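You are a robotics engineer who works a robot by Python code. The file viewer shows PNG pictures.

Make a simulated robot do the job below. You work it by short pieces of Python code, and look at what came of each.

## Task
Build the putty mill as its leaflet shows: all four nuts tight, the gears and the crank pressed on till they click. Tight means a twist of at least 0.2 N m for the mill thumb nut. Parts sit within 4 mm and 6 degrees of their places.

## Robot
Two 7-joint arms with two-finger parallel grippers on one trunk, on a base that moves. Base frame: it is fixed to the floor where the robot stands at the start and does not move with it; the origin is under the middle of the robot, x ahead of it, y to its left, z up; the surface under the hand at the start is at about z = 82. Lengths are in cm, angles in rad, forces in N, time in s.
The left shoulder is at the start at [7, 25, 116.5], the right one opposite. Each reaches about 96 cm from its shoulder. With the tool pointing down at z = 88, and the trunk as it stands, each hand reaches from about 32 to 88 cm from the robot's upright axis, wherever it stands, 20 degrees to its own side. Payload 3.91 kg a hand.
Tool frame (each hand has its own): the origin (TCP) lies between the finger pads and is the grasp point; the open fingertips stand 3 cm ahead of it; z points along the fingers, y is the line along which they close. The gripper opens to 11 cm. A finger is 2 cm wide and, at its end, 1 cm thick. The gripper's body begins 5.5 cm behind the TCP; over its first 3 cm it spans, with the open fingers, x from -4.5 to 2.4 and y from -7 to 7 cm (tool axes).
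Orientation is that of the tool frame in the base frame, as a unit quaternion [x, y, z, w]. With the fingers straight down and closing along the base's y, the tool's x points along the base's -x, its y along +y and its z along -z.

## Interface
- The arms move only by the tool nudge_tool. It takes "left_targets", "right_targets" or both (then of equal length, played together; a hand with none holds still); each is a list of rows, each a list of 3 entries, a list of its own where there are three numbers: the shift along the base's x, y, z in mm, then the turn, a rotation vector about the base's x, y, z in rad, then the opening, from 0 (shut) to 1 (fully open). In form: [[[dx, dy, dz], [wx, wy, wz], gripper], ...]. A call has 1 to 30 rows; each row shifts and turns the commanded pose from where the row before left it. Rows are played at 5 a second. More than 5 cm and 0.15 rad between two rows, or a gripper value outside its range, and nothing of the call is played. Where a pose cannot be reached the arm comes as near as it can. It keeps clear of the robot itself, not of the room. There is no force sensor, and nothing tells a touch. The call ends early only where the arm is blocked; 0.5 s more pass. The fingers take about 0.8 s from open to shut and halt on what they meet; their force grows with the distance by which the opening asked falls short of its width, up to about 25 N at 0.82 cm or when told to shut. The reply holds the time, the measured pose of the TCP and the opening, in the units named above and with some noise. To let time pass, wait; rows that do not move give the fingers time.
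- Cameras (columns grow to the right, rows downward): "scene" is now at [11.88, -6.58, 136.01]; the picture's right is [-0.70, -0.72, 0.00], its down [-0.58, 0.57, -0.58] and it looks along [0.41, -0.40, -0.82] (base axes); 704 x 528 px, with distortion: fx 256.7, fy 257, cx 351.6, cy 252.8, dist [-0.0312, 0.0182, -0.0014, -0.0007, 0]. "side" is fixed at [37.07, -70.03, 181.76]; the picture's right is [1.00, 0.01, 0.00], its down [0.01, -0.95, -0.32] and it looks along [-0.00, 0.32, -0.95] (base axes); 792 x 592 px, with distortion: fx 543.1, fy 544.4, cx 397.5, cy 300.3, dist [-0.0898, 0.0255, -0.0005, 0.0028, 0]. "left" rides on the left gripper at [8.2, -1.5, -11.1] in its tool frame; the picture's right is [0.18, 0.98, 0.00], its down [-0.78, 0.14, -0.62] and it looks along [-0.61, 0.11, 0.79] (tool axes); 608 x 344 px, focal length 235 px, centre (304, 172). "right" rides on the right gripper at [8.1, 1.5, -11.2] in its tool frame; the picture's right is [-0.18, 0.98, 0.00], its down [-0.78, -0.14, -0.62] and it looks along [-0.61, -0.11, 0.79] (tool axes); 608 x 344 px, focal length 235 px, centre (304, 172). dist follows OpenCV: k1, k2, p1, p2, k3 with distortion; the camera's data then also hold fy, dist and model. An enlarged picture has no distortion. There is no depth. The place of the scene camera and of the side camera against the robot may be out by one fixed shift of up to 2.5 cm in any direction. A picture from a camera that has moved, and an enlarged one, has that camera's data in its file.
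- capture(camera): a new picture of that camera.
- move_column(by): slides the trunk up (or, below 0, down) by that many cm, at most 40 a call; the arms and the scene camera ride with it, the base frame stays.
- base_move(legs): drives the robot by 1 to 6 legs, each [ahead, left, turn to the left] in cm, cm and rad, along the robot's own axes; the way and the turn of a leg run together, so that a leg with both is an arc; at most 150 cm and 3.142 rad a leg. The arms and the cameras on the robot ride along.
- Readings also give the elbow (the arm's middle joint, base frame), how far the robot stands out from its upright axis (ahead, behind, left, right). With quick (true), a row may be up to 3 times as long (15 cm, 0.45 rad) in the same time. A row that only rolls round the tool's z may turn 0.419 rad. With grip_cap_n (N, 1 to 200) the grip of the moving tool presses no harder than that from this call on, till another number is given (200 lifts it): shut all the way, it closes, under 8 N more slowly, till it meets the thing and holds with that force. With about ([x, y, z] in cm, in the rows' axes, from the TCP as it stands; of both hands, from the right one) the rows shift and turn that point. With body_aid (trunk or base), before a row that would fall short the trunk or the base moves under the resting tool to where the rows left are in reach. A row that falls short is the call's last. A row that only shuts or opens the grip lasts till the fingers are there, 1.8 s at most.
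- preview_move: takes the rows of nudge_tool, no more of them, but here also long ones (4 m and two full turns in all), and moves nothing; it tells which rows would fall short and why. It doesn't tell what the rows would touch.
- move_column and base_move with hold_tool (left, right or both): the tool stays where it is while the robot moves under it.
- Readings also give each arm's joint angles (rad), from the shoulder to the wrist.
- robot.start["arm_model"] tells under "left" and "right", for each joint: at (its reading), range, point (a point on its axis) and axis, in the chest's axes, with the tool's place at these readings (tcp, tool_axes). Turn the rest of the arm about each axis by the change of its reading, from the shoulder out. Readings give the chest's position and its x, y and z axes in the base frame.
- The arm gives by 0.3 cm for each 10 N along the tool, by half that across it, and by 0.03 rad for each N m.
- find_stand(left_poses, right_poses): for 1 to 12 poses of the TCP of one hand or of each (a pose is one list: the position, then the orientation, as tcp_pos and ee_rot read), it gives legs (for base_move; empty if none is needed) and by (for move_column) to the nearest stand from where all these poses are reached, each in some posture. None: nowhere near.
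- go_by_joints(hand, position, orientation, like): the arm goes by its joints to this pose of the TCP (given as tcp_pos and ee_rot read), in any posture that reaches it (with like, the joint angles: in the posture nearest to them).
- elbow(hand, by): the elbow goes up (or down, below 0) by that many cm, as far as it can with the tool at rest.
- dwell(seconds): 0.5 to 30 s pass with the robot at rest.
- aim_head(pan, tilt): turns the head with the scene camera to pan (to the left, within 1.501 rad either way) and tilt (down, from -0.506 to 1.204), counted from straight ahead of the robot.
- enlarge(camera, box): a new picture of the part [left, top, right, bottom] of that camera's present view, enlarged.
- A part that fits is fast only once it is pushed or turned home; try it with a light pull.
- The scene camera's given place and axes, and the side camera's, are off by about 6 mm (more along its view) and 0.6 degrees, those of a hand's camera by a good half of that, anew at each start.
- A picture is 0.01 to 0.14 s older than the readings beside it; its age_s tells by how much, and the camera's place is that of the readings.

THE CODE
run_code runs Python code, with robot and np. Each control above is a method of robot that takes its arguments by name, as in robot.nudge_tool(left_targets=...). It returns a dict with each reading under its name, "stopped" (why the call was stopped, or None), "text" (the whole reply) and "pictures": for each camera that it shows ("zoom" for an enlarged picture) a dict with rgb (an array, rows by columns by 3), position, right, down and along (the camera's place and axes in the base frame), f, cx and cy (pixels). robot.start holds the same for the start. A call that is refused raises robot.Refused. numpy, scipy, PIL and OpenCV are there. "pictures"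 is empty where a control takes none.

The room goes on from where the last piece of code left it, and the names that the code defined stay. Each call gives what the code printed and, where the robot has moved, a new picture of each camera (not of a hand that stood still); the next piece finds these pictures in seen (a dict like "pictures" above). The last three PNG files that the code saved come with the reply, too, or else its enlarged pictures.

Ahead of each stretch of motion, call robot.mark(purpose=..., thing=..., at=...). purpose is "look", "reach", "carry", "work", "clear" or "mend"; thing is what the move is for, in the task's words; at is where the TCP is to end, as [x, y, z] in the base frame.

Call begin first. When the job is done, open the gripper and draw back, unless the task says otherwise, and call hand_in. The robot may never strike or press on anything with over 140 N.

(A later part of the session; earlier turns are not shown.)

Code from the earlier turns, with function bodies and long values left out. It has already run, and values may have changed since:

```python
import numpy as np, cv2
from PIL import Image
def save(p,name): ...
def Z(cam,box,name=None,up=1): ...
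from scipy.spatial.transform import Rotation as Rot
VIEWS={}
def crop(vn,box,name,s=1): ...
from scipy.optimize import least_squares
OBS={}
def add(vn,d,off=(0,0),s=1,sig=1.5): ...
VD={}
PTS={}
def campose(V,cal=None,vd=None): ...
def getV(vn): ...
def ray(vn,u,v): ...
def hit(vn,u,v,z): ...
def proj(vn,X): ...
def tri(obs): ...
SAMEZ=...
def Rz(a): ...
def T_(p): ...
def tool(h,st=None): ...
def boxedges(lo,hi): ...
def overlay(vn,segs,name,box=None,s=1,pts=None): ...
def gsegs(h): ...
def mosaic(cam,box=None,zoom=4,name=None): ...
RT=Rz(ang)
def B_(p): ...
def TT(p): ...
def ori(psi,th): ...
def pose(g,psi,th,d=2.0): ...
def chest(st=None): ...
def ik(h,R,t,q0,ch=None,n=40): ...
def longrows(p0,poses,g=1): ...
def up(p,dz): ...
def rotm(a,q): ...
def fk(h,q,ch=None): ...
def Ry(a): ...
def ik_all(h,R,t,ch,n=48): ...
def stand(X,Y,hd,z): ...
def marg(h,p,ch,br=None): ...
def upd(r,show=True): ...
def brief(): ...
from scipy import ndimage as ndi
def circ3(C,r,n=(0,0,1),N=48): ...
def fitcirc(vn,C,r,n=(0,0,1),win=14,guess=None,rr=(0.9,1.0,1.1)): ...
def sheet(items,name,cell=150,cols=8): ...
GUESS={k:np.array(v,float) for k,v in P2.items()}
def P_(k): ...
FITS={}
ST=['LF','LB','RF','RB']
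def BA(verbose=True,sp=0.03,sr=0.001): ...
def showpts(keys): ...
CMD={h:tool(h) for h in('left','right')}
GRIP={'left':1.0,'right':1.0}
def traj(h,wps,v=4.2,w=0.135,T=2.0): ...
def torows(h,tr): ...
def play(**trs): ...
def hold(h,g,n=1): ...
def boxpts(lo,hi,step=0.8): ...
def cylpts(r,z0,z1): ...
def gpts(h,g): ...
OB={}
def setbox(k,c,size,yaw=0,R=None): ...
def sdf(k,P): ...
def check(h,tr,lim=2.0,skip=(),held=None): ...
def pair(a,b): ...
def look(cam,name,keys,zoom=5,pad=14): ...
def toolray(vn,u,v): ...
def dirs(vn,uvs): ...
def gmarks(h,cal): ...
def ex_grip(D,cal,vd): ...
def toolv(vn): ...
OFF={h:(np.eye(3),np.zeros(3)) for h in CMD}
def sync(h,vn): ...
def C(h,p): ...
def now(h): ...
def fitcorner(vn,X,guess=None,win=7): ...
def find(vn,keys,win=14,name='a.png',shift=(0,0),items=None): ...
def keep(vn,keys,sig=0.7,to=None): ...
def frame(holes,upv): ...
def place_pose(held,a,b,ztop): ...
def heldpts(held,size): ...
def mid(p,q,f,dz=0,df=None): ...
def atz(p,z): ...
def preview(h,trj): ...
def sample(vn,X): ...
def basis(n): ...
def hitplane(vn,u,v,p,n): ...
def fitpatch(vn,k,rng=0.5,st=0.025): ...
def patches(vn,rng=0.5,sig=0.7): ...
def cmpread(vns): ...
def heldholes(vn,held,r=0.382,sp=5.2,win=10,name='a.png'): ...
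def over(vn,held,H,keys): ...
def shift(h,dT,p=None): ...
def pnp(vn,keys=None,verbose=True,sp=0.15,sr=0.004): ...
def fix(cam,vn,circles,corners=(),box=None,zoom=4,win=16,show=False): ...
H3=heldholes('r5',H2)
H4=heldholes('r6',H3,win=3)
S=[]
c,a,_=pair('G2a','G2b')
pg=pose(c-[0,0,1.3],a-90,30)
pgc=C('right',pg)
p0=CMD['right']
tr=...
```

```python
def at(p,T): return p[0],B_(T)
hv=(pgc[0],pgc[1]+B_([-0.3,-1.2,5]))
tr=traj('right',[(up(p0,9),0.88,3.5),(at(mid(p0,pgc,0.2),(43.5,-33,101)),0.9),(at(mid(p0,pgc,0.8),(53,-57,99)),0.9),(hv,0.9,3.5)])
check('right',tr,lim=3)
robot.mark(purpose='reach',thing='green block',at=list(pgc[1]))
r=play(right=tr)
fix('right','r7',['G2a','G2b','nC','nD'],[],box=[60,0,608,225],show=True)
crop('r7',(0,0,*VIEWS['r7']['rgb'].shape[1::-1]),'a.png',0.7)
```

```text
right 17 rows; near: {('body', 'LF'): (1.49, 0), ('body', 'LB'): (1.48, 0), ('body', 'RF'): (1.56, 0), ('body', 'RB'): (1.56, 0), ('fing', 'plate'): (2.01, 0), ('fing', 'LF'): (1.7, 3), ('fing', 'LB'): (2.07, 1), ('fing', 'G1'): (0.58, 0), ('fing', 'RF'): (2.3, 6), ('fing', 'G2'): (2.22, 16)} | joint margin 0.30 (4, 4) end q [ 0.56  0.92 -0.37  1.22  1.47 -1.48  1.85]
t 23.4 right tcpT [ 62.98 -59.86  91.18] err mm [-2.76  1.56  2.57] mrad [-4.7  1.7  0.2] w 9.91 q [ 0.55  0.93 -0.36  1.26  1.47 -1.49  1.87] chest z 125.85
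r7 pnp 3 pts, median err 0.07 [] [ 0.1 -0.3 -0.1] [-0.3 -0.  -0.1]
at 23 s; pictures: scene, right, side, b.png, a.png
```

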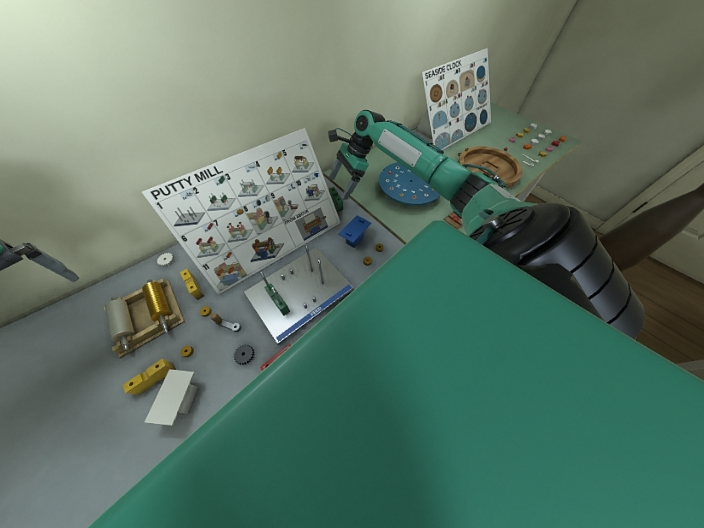

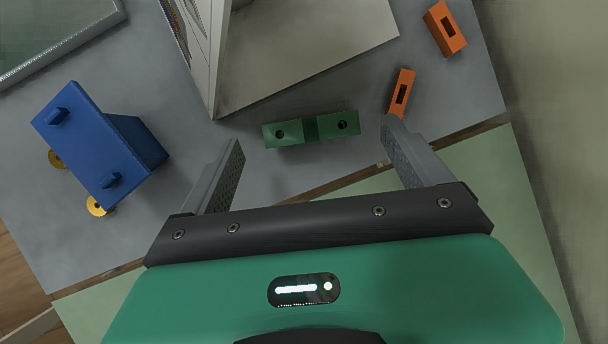

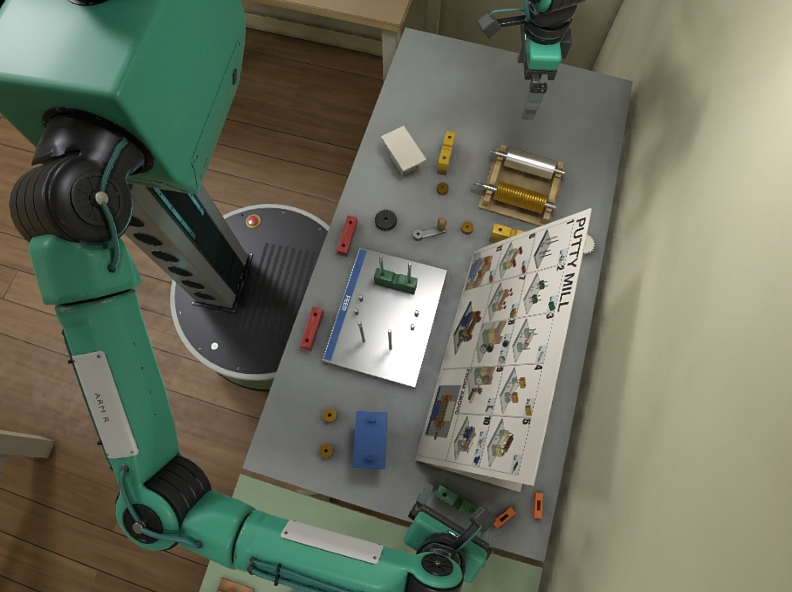

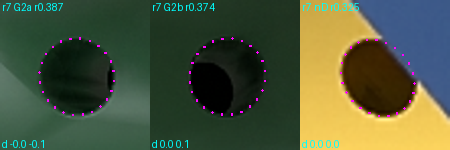

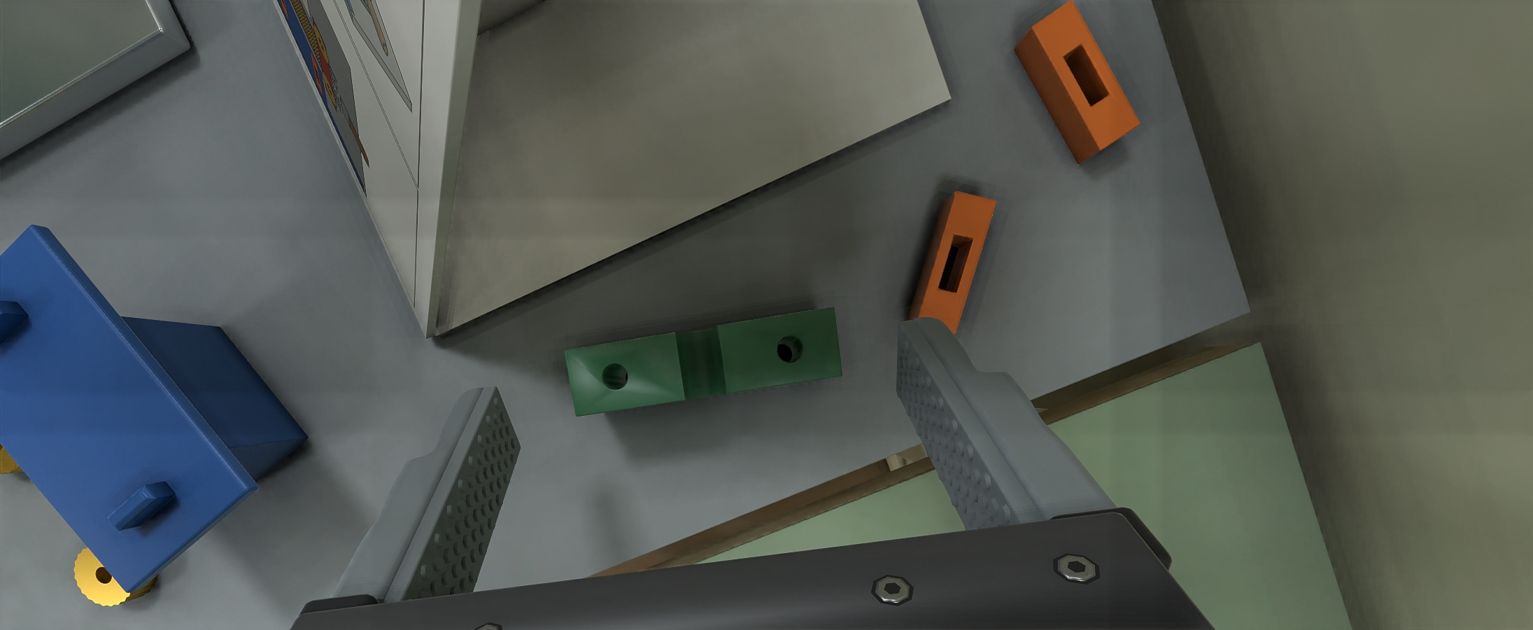

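```python
add('s0',dict(O1A=(1423,724),O1B=(1446,755),O1C=(1354,832),O1D=(1330,801),O2A=(1536,652),O2B=(1580,656),O2C=(1577,784),O2D=(1535,781),tbk=(1592,1007)),off=(0,1300),sig=1.5)
add('r7',dict(O1A=(955,191),O1B=(997,200),O2A=(1031,33),O2B=(1072,1),O2C=(1141,123),O2D=(1096,153),tbk=(1250,313),stR=(951,98),CRB=(163,28)),s=.7,sig=2)
for k in('O1C','O1D'): GUESS[k]=hit('s0',*OBS[('s0',k)][:2],83.2)
SAMEZ+= [['O1A','O1B','O1C','O1D','O2A','O2B','O2C','O2D'],['tcor','tbk']]
sd=BA(['r7']); showpts(['O1A','O1B','O1C','O1D','O2A','O2B','O2C','O2D','tbk','G2a','G2b'])
def rect(keys):
    Q=np.array([TT(PTS[k]) for k in keys]); d=(Q[3]+Q[2]-Q[0]-Q[1])/2; return Q.mean(0),np.rad2deg(np.arctan2(d[1],d[0])),np.linalg.norm(d),np.linalg.norm(Q[1]-Q[0]+Q[2]-Q[3])/2
for k in('O1','O2'):
    c,a,L,W=rect([k+x for x in 'ABCD']); print(k,c,a,L,W); setbox(k,c-[0,0,(c[2]-81.87)/2],(L,W,c[2]-81.87),a)
sync('right','r7')
c,a,_=pair('G2a','G2b'); pg=pose(c-[0,0,1.3],a-90,30); pgc=C('right',pg)
tr=traj('right',[(pgc,0.86,2.5)]); check('right',tr)
```

```text
scene [-0.246  0.741 -0.791] [2.8 7.6 2.6] sd [0.08 0.08 0.09] [1.2 1.  1.2]
side [-0.645 -0.545  0.468] [ 2.4 -2.2 -3.4] sd [0.1  0.08 0.11] [0.7 1.  1.1]
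left [-0.054  0.445 -0.347] [ 3.4 -4.2 -4.1] sd [0.06 0.06 0.07] [3.2 2.4 1.2]
right [-0.337  0.123 -0.332] [-0.7  4.3 -3.3] sd [0.05 0.04 0.06] [1.4 1.2 0.9]
r7 rms 1.65 [] [-0.022 -0.037  0.048] [ 1.  -1.9  0.5]
O1A [ 72.8  -56.05  83.23]; O1B [ 73.82 -56.82  83.23]; O1C [ 71.3  -60.11  83.23]; O1D [ 70.29 -59.38  83.23]; O2A [ 76.23 -52.73  83.23]; O2B [ 77.62 -52.43  83.23]; O2C [ 78.33 -56.49  83.23]; O2D [ 76.91 -56.77  83.23]; tbk [ 80.5  -63.3   81.82]; G2a [ 61.11 -57.15  85.77]; G2b [ 66.13 -58.49  85.76]
O1 [ 72.054 -58.09   83.228] -127.26962675397921 4.151539197095749 1.2584723282197257
O2 [ 77.274 -54.606  83.228] -80.31483204223235 4.111368779662939 1.4349746180299932
offset cmd-true mm [ 2.4  -0.38 -2.04] mrad [ 3.2 -3.1 -4. ]
right 4 rows; near: {('fing', 'G2'): (0.43, 3), ('fing', 'table'): (1.04, 3), ('fing', 'O1'): (0.88, 3)} | joint margin 0.53 (6, 0) end q [ 0.53  0.87 -0.39  1.17  1.44 -1.42  1.81]
at 23 s; pictures: none, as the robot has not moved
```

```python
tr=traj('right',[(pgc,0.88,2.5)])
r=play(right=tr+[(*pgc,0.0)])
mosaic('right',[100,0,560,200],4,'r8'); VIEWS['r8']['loose']=3
it=find('r8',['G2a','G2b'],win=22)
crop('r8',(0,0,*VIEWS['r8']['rgb'].shape[1::-1]),'b.png',0.6)
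```

```text
t 25.6 right tcpT [ 63.39 -58.77  86.25] err mm [-2.13  0.58  2.56] mrad [-2.4  0.5  5.2] w 7.99 q [ 0.52  0.88 -0.38  1.2   1.44 -1.42  1.82] chest z 125.85
at 26 s; pictures: scene, right, side, a.png, b.png
```

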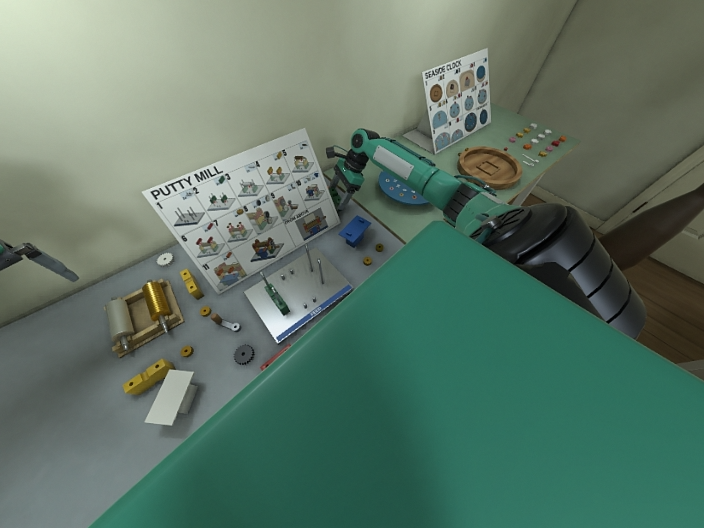

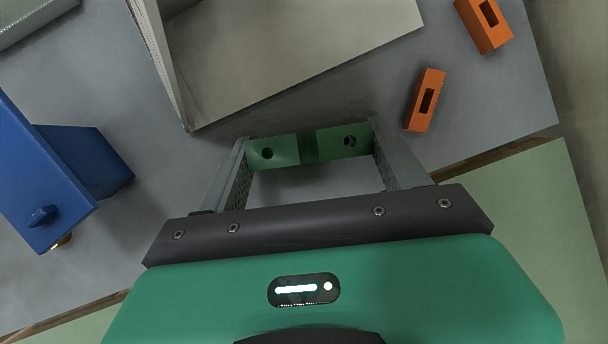

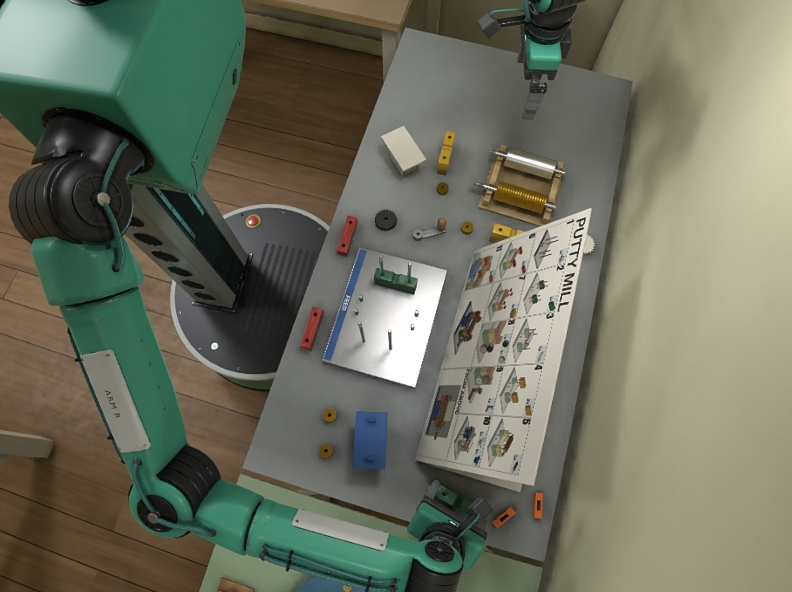

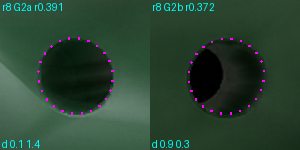

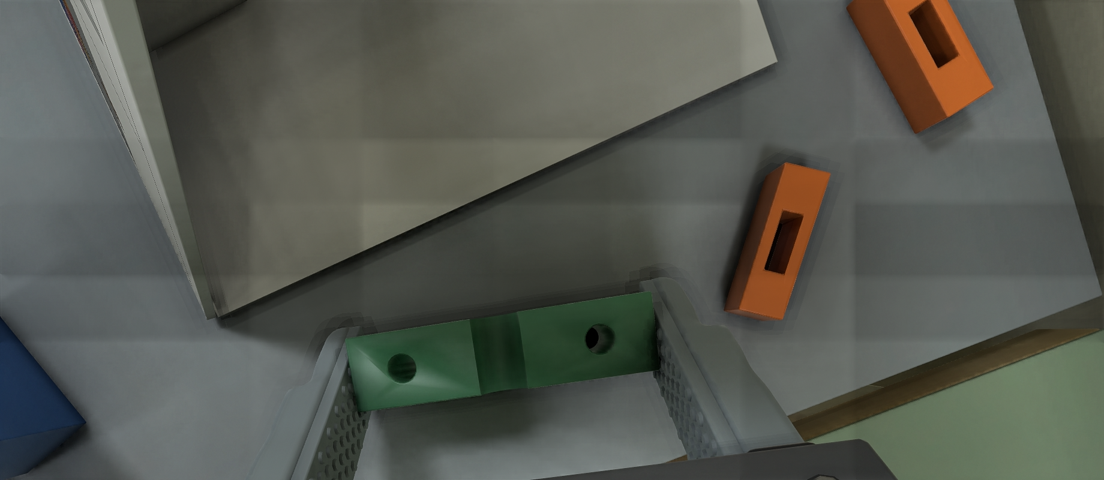

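```python
add('r8',dict(O1A=(785,163),O1B=(830,172),O1C=(783,319),O1D=(738,313),O2C=(994,87),O2D=(944,118),stR=(777,61),tbk=(1101,296)),s=.6,sig=2)
pnp('r8')
SP=5.195
def getheld(vn,keys,uvs=None):
    uvs=uvs or [FITS[(vn,k)]['uv'] for k in keys]
    HA=np.array([hit(vn,*uv,PTS[keys[0]][2]) for uv in uvs]); o=ray(vn,0,0)[0]; d=np.linalg.norm(HA[0]-HA[1]); print('spacing',d); HA=o+(HA-o)*SP/d
    R,t=toolv(vn); held=dict(holes=(HA-t)@R,up=R.T@[0,0,1.]); print(held); return held
HELD=getheld('r8',['G2b','G2a']); OB.pop('G2')
OFF['right']=(Rot.from_rotvec(B_([0.002,-0.001,-0.001])).as_matrix(),B_([0.15,-0.08,-0.23]))
ph=C('right',place_pose(HELD,PTS['RB'],PTS['RF'],PTS['RF'][2]+0.7+3.9)); p0=CMD['right']
tr=traj('right',[(shift('right',[-0.5,-0.8,5]),0,2.5),(at(mid(p0,ph,0.4),(53,-56,99)),),(at(ph,TT(ph[1])+[0.5,-3,3]),),(ph,0,2)])
check('right',tr,held=heldpts(HELD,(8.2,2,3.9)),lim=3)
robot.mark(purpose='carry',thing='green block',at=list(up(ph,-12.8)[1]))
r=play(right=tr)
fix('right','r9',['gK','crank','R1a','R1b','R2a','R2b','PF1','PB1','PB2','PF2','LF','LB'],['Sd','Sb'],show=True)
H2=heldholes('r9',HELD); over('r9',H2,3.9,['RB','RF'])
```

```text
r8 pnp 8 pts, median err 1.38 [('O1C', 2.2), ('O1D', 5.1), ('O2D', 5.0)] [-0.3  1.  -0.4] [-0.2 -0.5  0.3]
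spacing 5.187831808430575
{'holes': array([[ 0.654,  2.573,  0.89 ],
       [ 0.658, -2.622,  0.877]]), 'up': array([ 0.504,  0.002, -0.864])}
right 14 rows; near: {('fing', 'table'): (1.72, 0), ('held', 'table'): (0.48, 0), ('held', 'leafbase'): (2.77, 0), ('held', 'O1'): (2.57, 0), ('fing', 'leaf'): (2.84, 3), ('held', 'leaf'): (2.76, 4), ('held', 'RF'): (0.43, 13), ('held', 'RB'): (0.44, 13), ('fing', 'RF'): (2.2, 13), ('fing', 'RB'): (2.05, 13)} | joint margin 0.30 (4, 13) end q [ 0.33  1.01 -0.36  2.21  1.48 -1.47  2.46]
t 28.9 right tcpT [ 42.65 -35.89 100.5 ] err mm [-0.9   1.1   3.92] mrad [-1.4  0.9 -0.1] w 7.99 q [ 0.34  1.02 -0.38  2.23  1.48 -1.47  2.48] chest z 125.86
r9 pnp 14 pts, median err 0.18 [] [ 0.1 -0.2 -0.4] [-1.5 -0.4 -1.1]
slip mm (tool) [[-0.2, 0.1, -0.12], [-0.06, -0.0, -0.03]] spacing 5.204999206707087
RB bottom hole - stud top mm [ 1.18 -0.53  7.51]
RF bottom hole - stud top mm [ 1.1  -0.35  7.54]
tilt mrad [0.7 1.2]
at 29 s; pictures: scene, right, side, b.png, a.png
```

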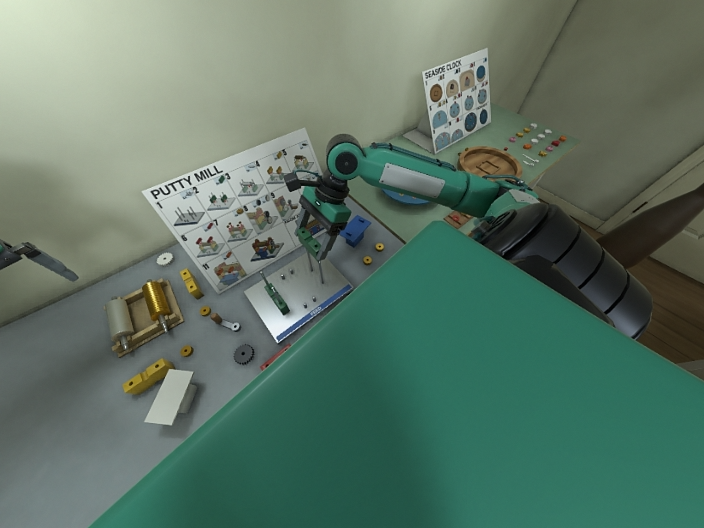

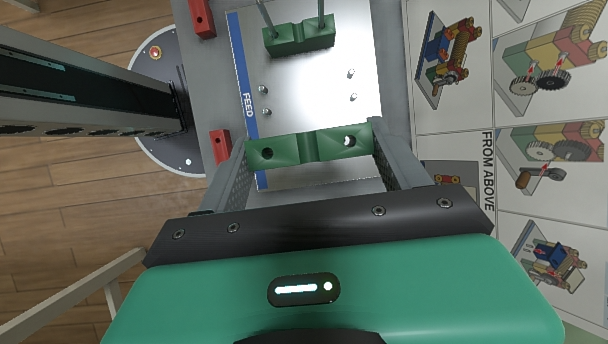

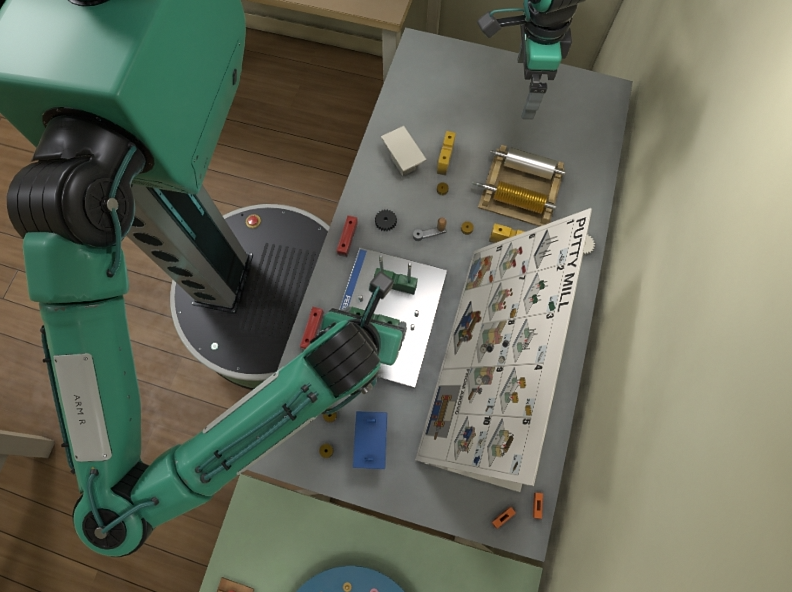

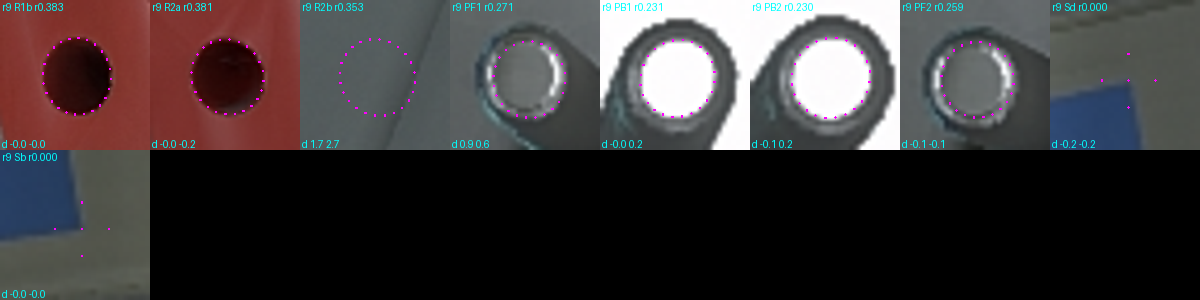

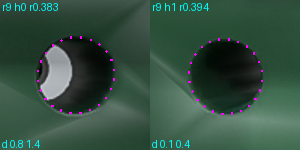

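```python
a1=tri([('s0',1315,270),('h0',201,871),('l0',1569,217)]); b1=tri([('s0',1689,372),('l0',1338,680)])
a2=tri([('s0',1226,426),('h0',427,815),('r0',282+1992,417)]); b2=tri([('s0',1638,546),('r0',282+1602,848)])
print(TT(a1),TT(b1),TT(a2),TT(b2))
def rollersegs(c,d,prof,col='cyan'):
    S=[]; d=d/np.linalg.norm(d)
    for s,r in prof: E=circ3(c+d*s,r,d); S.append((np.vstack([E,E[:1]]),col))
    return S
for nm,(a_,b_) in dict(s=(a1,b1),g=(a2,b2)).items():
    print(nm,np.linalg.norm(a_-b_),np.rad2deg(np.arctan2(*TT(b_-a_)[1::-1])))
mosaic('side',[465,140,572,228],6,'s3')
S=[]
for a_,b_ in((a1,b1),(a2,b2)):
    d=(a_-b_)/np.linalg.norm(a_-b_); S+=rollersegs(b_,d,[(0,.5),(2.2,.5),(2.2,2),(12.2,2),(12.2,.5),(14.6,.5),(np.linalg.norm(a_-b_),.35)])
overlay('s3',S,'a.png',s=1.6); overlay('l0',S,'b.png',box=(950,0,1750,750),s=1.4)
```

```text
[53.496 10.437 85.364] [69.465  9.795 85.297] [51.686  2.081 85.434] [68.957  1.286 85.446]
s 15.982357014514996 -2.303862974493889
g 17.28996299833864 -2.6366108894963984
at 29 s; pictures: a.png, b.png
```

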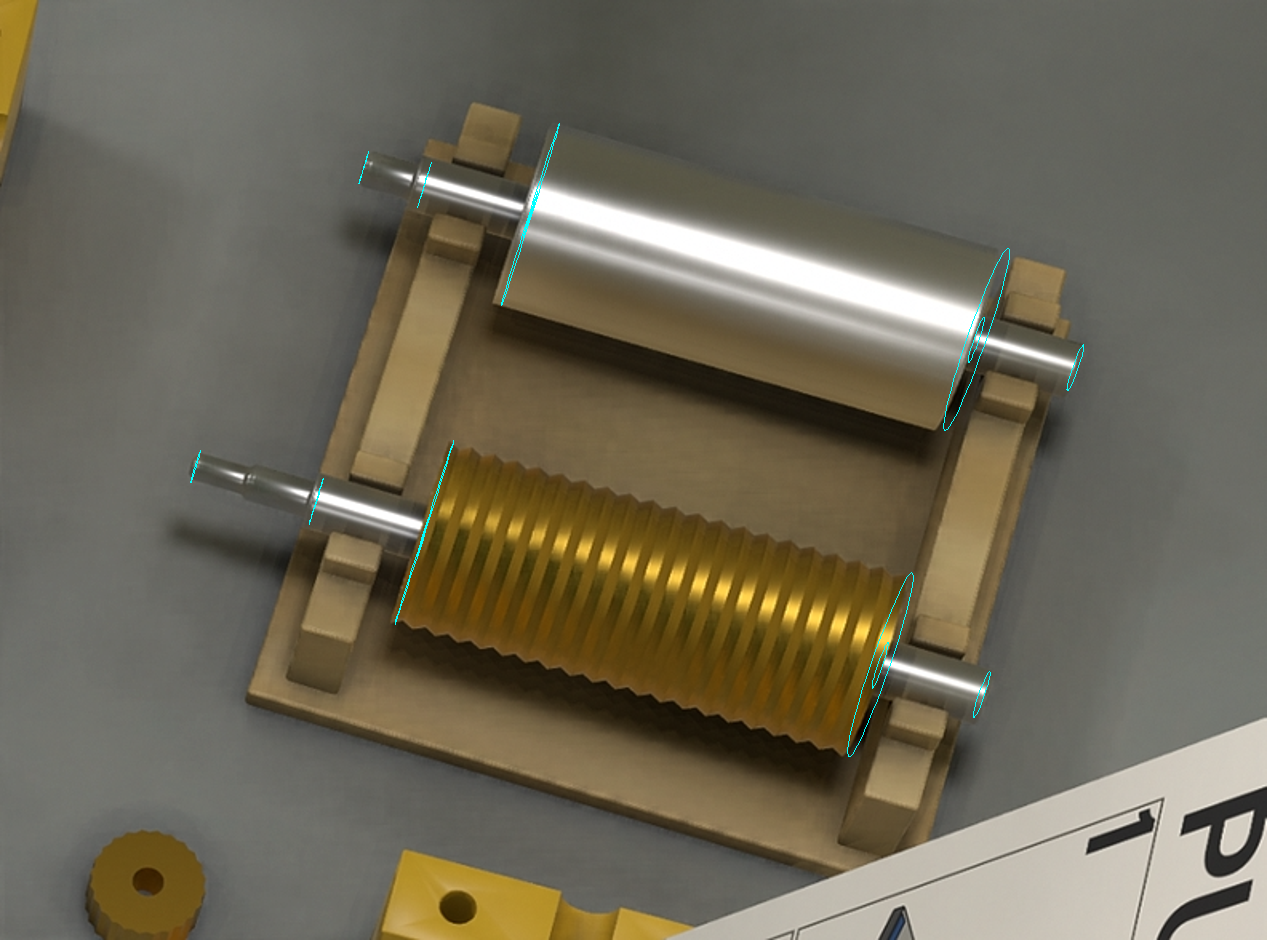

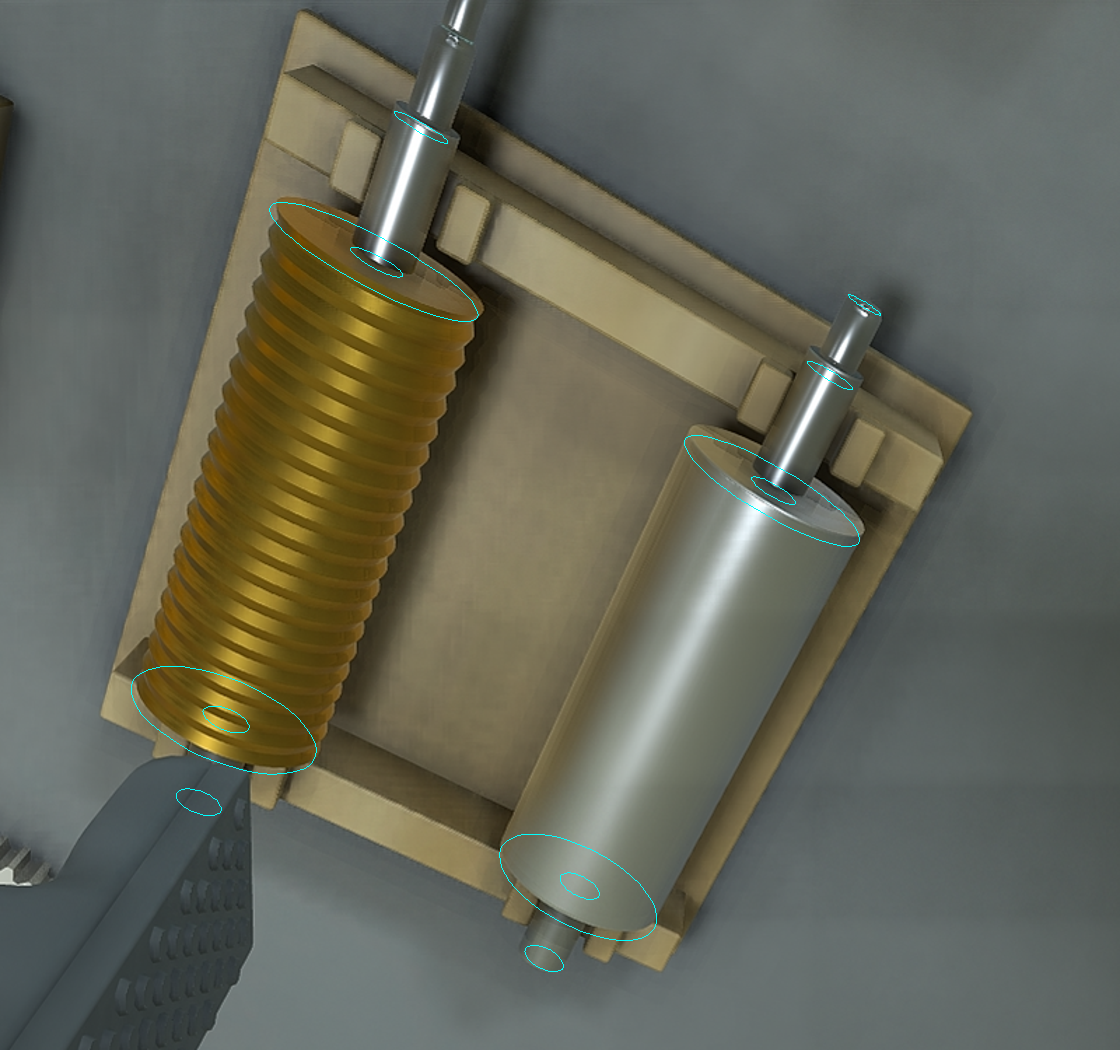

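```python
ds=(a1-b1); ds[2]=0; ds/=np.linalg.norm(ds); cs=b1+ds*7.35; cs[2]=85.4
dg=(a2-b2); dg[2]=0; dg/=np.linalg.norm(dg); cg=b2+dg*7.3; cg[2]=85.4
OB.pop('rack'); setbox('rackbase',(62,6.2,82.2),(15.5,15.2,0.7),-2.5); setbox('rackA',(56.2,6.3,83.7),(1,14,3.7),-2.5); setbox('rackB',(67.9,5.8,83.7),(1,14,3.7),-2.5)
setbox('rolS',TT(cs),(10,4,4),-2.4); setbox('rolG',TT(cg),(10,4,4),-2.5)
pr=pose(TT(cs),-2.4,0)
CMD['left']=tool('left')
trl=traj('left',[(up(pr,9),0.62,3),(up(pr,5),0.62,2)]); check('left',trl)
trr=traj('right',[(shift('right',[-0.08,0.09,-0.3]),0,0.6),(shift('right',[-0.08,0.09,-2.0]),0,0.8),(shift('right',[-0.05,0.1,-11.8]),0,2.2),(shift('right',[-0.05,0.1,-12.84]),0,0.8)],T=1.5); check('right',trr,lim=2.5)
r=play(right=trr[:4],left=trl[:4]) if False else None
print(len(trr),len(trl))
```

```text
left 9 rows; near: {} | joint margin 0.37 (6, 0) end q [ 1.35  0.55 -1.59  1.38 -1.74  1.4  -2.43]
right 10 rows; near: {('fing', 'RF'): (0.84, 4), ('fing', 'RB'): (0.73, 7), ('body', 'RF'): (1.42, 7), ('body', 'RB'): (1.43, 7), ('fing', 'plate'): (0.97, 9), ('fing', 'table'): (2.32, 9)} | joint margin 0.30 (4, 0) end q [ 0.16  0.94 -0.48  2.06  1.3  -1.28  2.28]
10 9
at 29 s; pictures: none, as the robot has not moved
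```

```python
def engaged(h,vn,held,H,keys,circles,corners):
    fix(h,vn,circles,corners,zoom=3); H3=heldholes(vn,held,win=8); over(vn,H3,H,keys)
    R,t=toolv(vn); HW=H3['holes']@R.T+t; upw=R@H3['up']
    return H3,TT((HW-upw*H-np.array([P_(k) for k in keys])).mean(0)),np.abs(H3['holes']-held['holes']).max()
r=play(right=traj('right',[(shift('right',[-0.08,0.09,-0.3]),0,0.6),(shift('right',[-0.08,0.09,-2.2]),0,0.8)],T=1.5))
H3,e,slip=engaged('right','r10',H2,3.9,['RB','RF'],['R1b','R2a','PB1','PB2'],['Sd','Sb'])
if e[2]<-1.25 and slip<0.06:
    D=-(12.1+e[2])-0.03
    r=play(right=traj('right',[(shift('right',[-e[0],-e[1],-2]),0,2),(shift('right',[-e[0],-e[1],D+1]),0,2.2),(shift('right',[-e[0],-e[1],D]),0,0.8)],T=1.5))
```

```text
t 30.2 right tcpT [ 42.51 -35.86  98.21] err mm [-1.54  0.54  3.02] mrad [-1.4  0.9 -0.1] w 7.99 q [ 0.3   1.02 -0.39  2.22  1.44 -1.43  2.45] chest z 125.86
r10 pnp 12 pts, median err 0.20 [] [ 0.3 -0.3  0.5] [-2.  -1.1 -1.7]
slip mm (tool) [[0.08, -0.12, 0.05], [0.05, -0.02, 0.03]] spacing 5.19548676946165
RB bottom hole - stud top mm [ -0.56   0.44 -14.72]
RF bottom hole - stud top mm [ -0.55   0.56 -14.69]
tilt mrad [0.6 0.4]
t 31.9 right tcpT [ 42.41 -35.97  87.56] err mm [-3.05 -0.04  3.11] mrad [-3.   2.1  0.2] w 7.99 q [ 0.16  0.95 -0.48  2.08  1.29 -1.28  2.3 ] chest z 125.86
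at 32 s; pictures: scene, right, side, a.png
```

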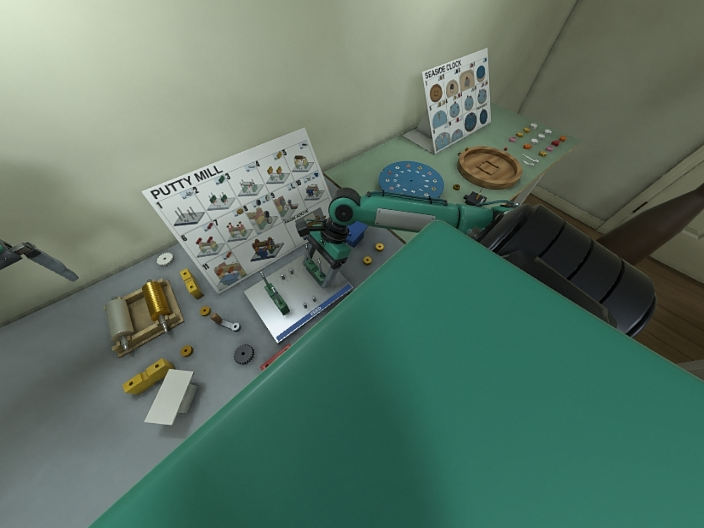

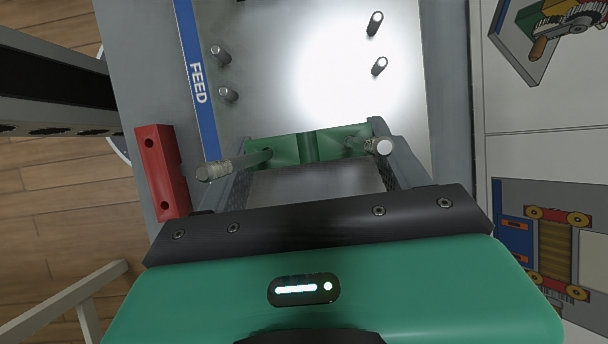

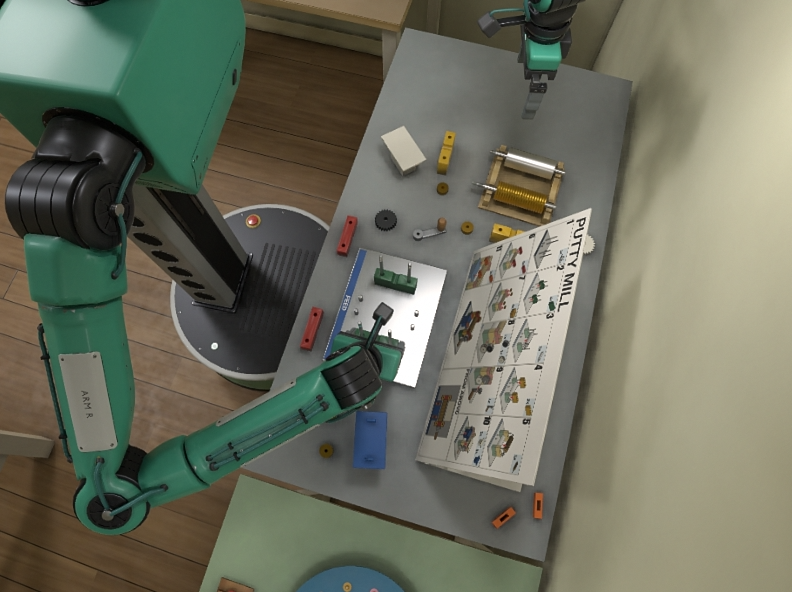

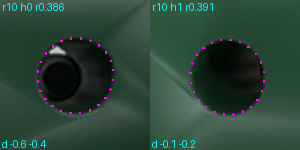

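```python
fix('right','r11',['R2a','R2b','PB1','PB2','RF','RB'],['Sb'],zoom=3,win=22)
setbox('G2',(42.58,-34.92,85.14),(8.2,2,3.9))
p0=CMD['right']; park=pose((36,-58,101),0,0)
robot.mark(purpose='clear',thing='green block',at=list(park[1]))
tr=hold('right',0.88); GRIP['right']=0.88
tr+=traj('right',[(shift('right',[0,-4,7]),0.88,3),(at(mid(p0,park,0.25),(41,-47,99)),0.88),(park,0.88)]); check('right',tr)
r=play(right=tr)
robot.mark(purpose='reach',thing='smooth roller',at=list(pr[1]))
r=play(left=trl)
```

```text
r11 pnp 9 pts, median err 0.32 [] [-0.1  1.4  0.3] [-1.5  0.3 -1.1]
right 18 rows; near: {('body', 'RF'): (1.48, 0), ('body', 'RB'): (1.49, 0), ('fing', 'plate'): (0.93, 0), ('fing', 'RF'): (1.85, 2), ('fing', 'G2'): (0.59, 1)} | joint margin 0.23 (4, 17) end q [ 0.14  1.97 -0.53  2.28  1.65 -1.04  0.64]
t 36.1 right tcpT [ 35.81 -57.95 103.15] err mm [-1.92  0.53  1.5 ] mrad [ 2.8 -5.7 -1.1] w 9.67 q [ 0.19  1.97 -0.56  2.3   1.65 -1.06  0.65] chest z 125.86
t 39.1 left tcpT [61.9  10.03 92.52] err mm [-2.19 -0.57  1.2 ] mrad [-2.4  3.8  0.4] w 6.8 q [ 1.34  0.57 -1.58  1.4  -1.74  1.41 -2.42] chest z 125.86
at 39 s; pictures: scene, right, left, side, 368_zoom.png, 369_zoom.png, 370_zoom.png
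```

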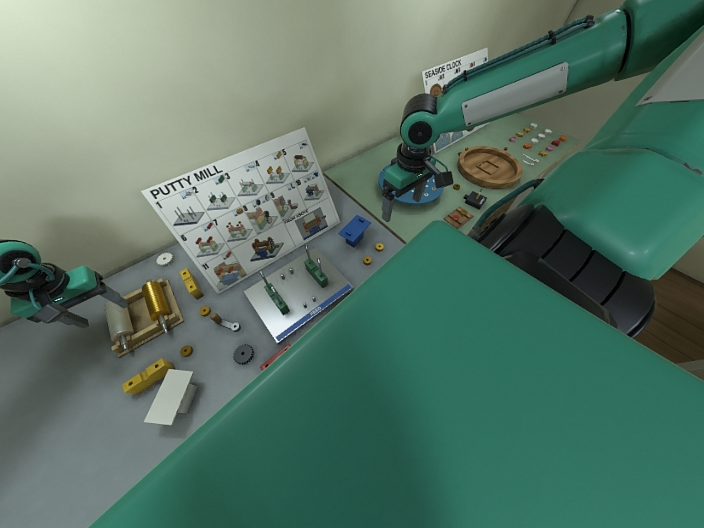

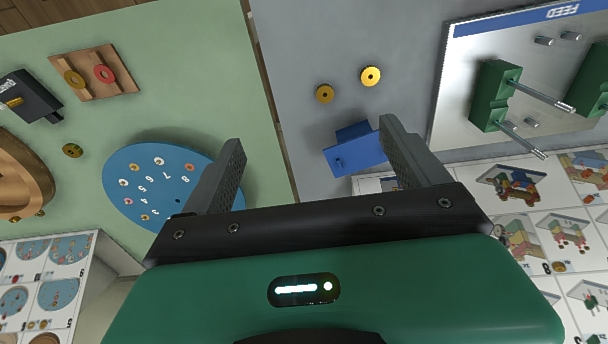

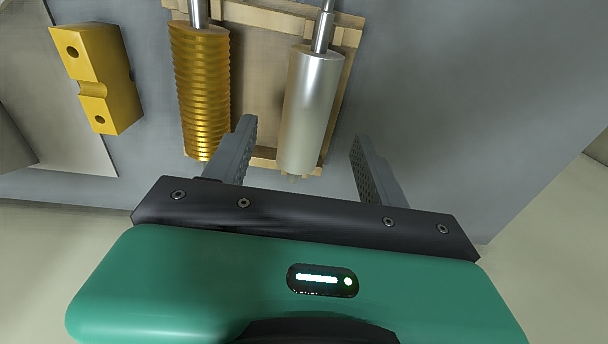

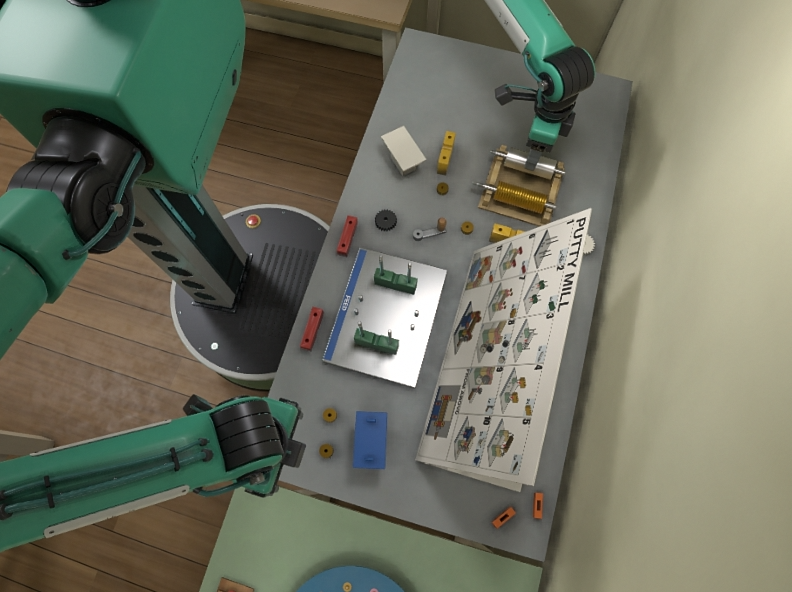

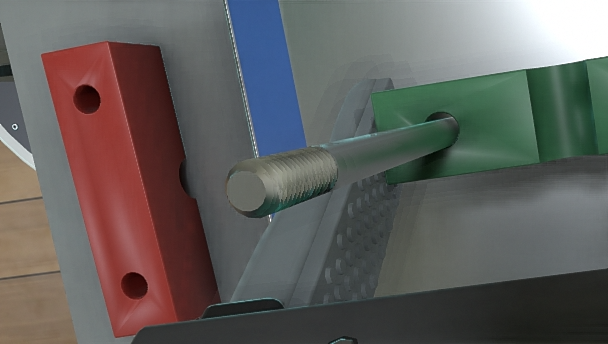

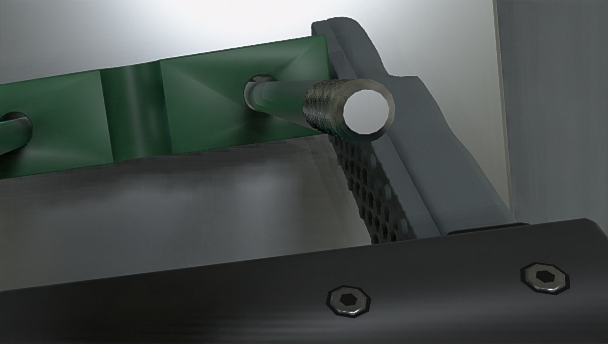

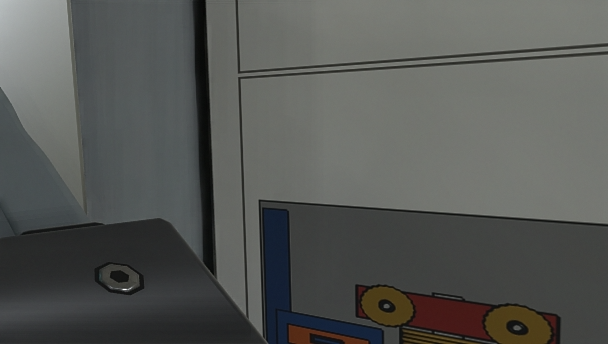

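```python
def tiny(): Image.new('RGB',(8,8)).save('t.png')
def grads(vn):
    V,_=getV(vn)
    if 'sm' not in V: V['sm']=[ndi.gaussian_filter(V['rgb'][...,i].astype(np.float32),0.8) for i in range(3)]
    return V['sm']
def edgefit(vns,model,x0,sig,wins=(10,5,2.5),quiet=False):
    x=np.array(x0,float); x0=x.copy(); sig=np.array(sig,float)
    for w in wins:
        M=[]
        for vn in vns:
            V,_=getV(vn); o=ray(vn,0,0)[0]; L=model(x,o,vn); sm=grads(vn); H,W=sm[0].shape
            U=np.vstack([proj(vn,l) for l in L]); Tn=np.vstack([np.gradient(proj(vn,l),axis=0) for l in L]); N=np.c_[Tn[:,1],-Tn[:,0]]/np.linalg.norm(Tn,axis=1)[:,None]
            s=np.arange(-w-1,w+1.01,0.25); Q=U[:,None]+s[None,:,None]*N[:,None]; g=0
            for c in sm:
                pr_=sum(ndi.map_coordinates(c,[Q[...,1]+k*N[:,None,0],Q[...,0]-k*N[:,None,1]],order=1) for k in(-1.5,0,1.5))/3
                g=g+np.gradient(pr_,0.25,axis=1)**2
            g=ndi.gaussian_filter1d(np.sqrt(g),2,axis=1); i=(g*np.exp(-0.5*(s/(1.5*w))**2)).argmax(1); gm=g[np.arange(len(i)),i]
            ok=(i>2)&(i<len(s)-3)&(gm>2.0)&(U[:,0]>w+4)&(U[:,0]<W-w-4)&(U[:,1]>w+4)&(U[:,1]<H-w-4)
            M.append((vn,o,U+s[i][:,None]*N,N,ok))
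        def f(x): return np.concatenate([((np.vstack([proj(vn,l) for l in model(x,o,vn)])-E)*N).sum(1)[ok] for vn,o,E,N,ok in M]+[(x-x0)/sig])
        sol=least_squares(f,x,loss='cauchy',f_scale=max(0.6,w/4),x_scale=sig); x=sol.x
    e=f(x)[:-len(x)]
    if not quiet: print('edges',len(e),'inl %.2f'%(np.abs(e)<1).mean(),'med %.2f'%np.median(np.abs(e)))
    return x
def sil(c,d,r,s0,s1,o,n=14):
    m=(o-c)-((o-c)@d)*d; D=np.linalg.norm(m); m/=D; nn=np.cross(d,m); s=np.linspace(s0,s1,n)[:,None]
    return [c+s*d+r*((r/D)*m+k*np.sqrt(1-(r/D)**2)*nn) for k in(1,-1)]
def arc(c,d,r,o,half=1.25,n=16):
    m=(o-c)-((o-c)@d)*d; m/=np.linalg.norm(m); nn=np.cross(d,m); t=np.linspace(-half,half,n)[:,None]; return c+r*(np.cos(t)*m+np.sin(t)*nn)
def axis(x): return B_(x[:3]),RT@np.array([np.cos(x[3])*np.cos(x[4]),np.sin(x[3])*np.cos(x[4]),np.sin(x[4])])
def rolmodel(x,o,vn):   # centre, yaw, pitch (towards the long end), radius, half length, journal r, shoulder
    c,d=axis(x); r,hl,rj,sh=x[5:9]
    return sil(c,d,r,-hl+.3,hl-.3,o)+[arc(c+d*hl,d,r,o),arc(c-d*hl,d,r,o),arc(c+d*sh,d,rj,o,1.0,6)]+sil(c,d,rj,hl+.4,sh-.3,o,6)
def showfit(vn,model,x,name,s=1,pad=40):
    L=model(x,ray(vn,0,0)[0],vn); U=np.vstack([proj(vn,l) for l in L]); H,W=getV(vn)[0]['rgb'].shape[:2]
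    overlay(vn,[(l,'magenta') for l in L],name,box=(*np.maximum(U.min(0)-pad,0),*np.minimum(U.max(0)+pad,[W,H])),s=s)
mosaic('left',[30,0,400,200],4,'l2'); VIEWS['l2']['loose']=3
it=find('l2',['Y2a','Y2b'],win=16,name=None); keep('l2',['Y2a','Y2b']); it=find('l2',['stL'],name=None,items=it,shift=it[0][2]['d']); keep('l2',['stL'],1.5); pnp('l2')
mosaic('side',[325,250,445,385],6,'s4'); it=find('s4',ST+['PB1','PB2'],win=5,items=it,name='c.png')
xs=edgefit(['s3','l1','h0','h1'],rolmodel,[*TT(cs),np.pi-0.042,0,2,5,.6,7.4],[.3,.3,.3,.02,.001,.1,.1,.05,.2]); print(xs)
showfit('s3',rolmodel,xs,'a.png'); showfit('l2',rolmodel,xs,'b.png')
```

```text
l2 pnp 3 pts, median err 0.41 [] [-0.5 -0.5  0.6] [ 0.8  3.2 -0.7]
edges 303 inl 0.91 med 0.22
[62.044 10.038 85.346  3.093  0.     1.997  4.992  0.6    7.43 ]
at 39 s; pictures: c.png, a.png, b.png
```

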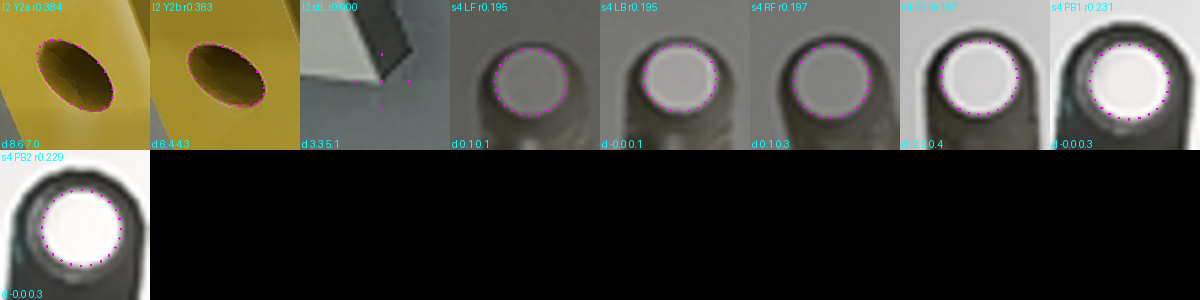

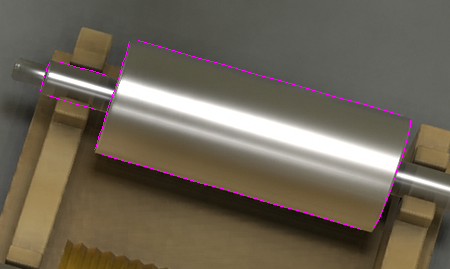

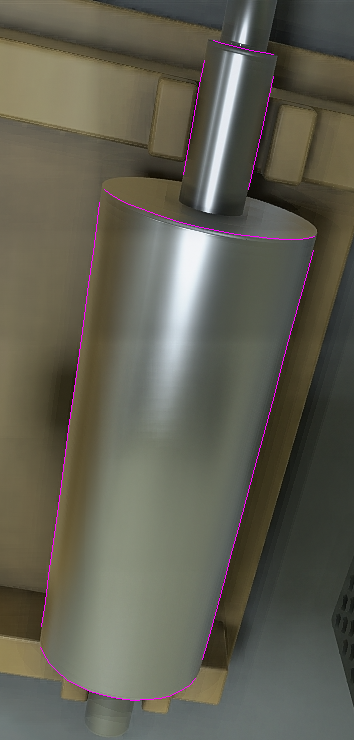

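```python
sync('left','l2')
c,d=axis(xs); pr=pose(TT(c+d*0.1),np.rad2deg(xs[3])-180,0,d=1.8); prc=C('left',pr)
tr=traj('left',[(prc,0.52,2.2)]); check('left',tr)
r=play(left=tr+[(*prc,0.0)])
mosaic('left',[30,0,400,200],4,'l3'); VIEWS['l3']['loose']=3
it=find('l3',['Y2a','Y2b'],win=20,name=None); keep('l3',['Y2a','Y2b']); it=find('l3',['stL'],name=None,items=it,shift=it[0][2]['d']); keep('l3',['stL'],1.5); pnp('l3')
x3=edgefit(['l3'],rolmodel,xs,[.3,.3,.1,.02,.003,.001,.001,.001,.001]); print(x3)
showfit('l3',rolmodel,x3,'a.png',0.8)
```

```text
offset cmd-true mm [ 2.68  0.58 -0.85] mrad [ 2.3 -6.3  2.7]
left 5 rows; near: {('fing', 'rolS'): (0.83, 4), ('fing', 'rackbase'): (1.5, 4)} | joint margin 0.55 (7, 4) end q [ 1.27  0.53 -1.61  1.32 -1.79  1.33 -2.45]
t 41.4 left tcpT [62.05 10.03 87.17] err mm [-1.65 -0.7   1.09] mrad [-1.7  0.3  2.3] w 3.94 q [ 1.27  0.54 -1.6   1.35 -1.79  1.33 -2.44] chest z 125.86
Traceback (most recent call last):
  File "code50", line 7, in <module>
    it=find('l3',['Y2a','Y2b'],win=20,name=None); keep('l3',['Y2a','Y2b']); it=find('l3',['stL'],name=None,items=it,shift=it[0][2]['d']); keep('l3',['stL'],1.5); pnp('l3')
                                                  ~~~~^^^^^^^^^^^^^^^^^^^^
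  File "code33", line 4, in keep
    uv=FITS[(vn,k)]['uv']
       ~~~~^^^^^^^^
KeyError: ('l3', 'Y2a')
at 41 s; pictures: scene, left, side, 392_zoom.png, 393_zoom.png, 394_zoom.png
```

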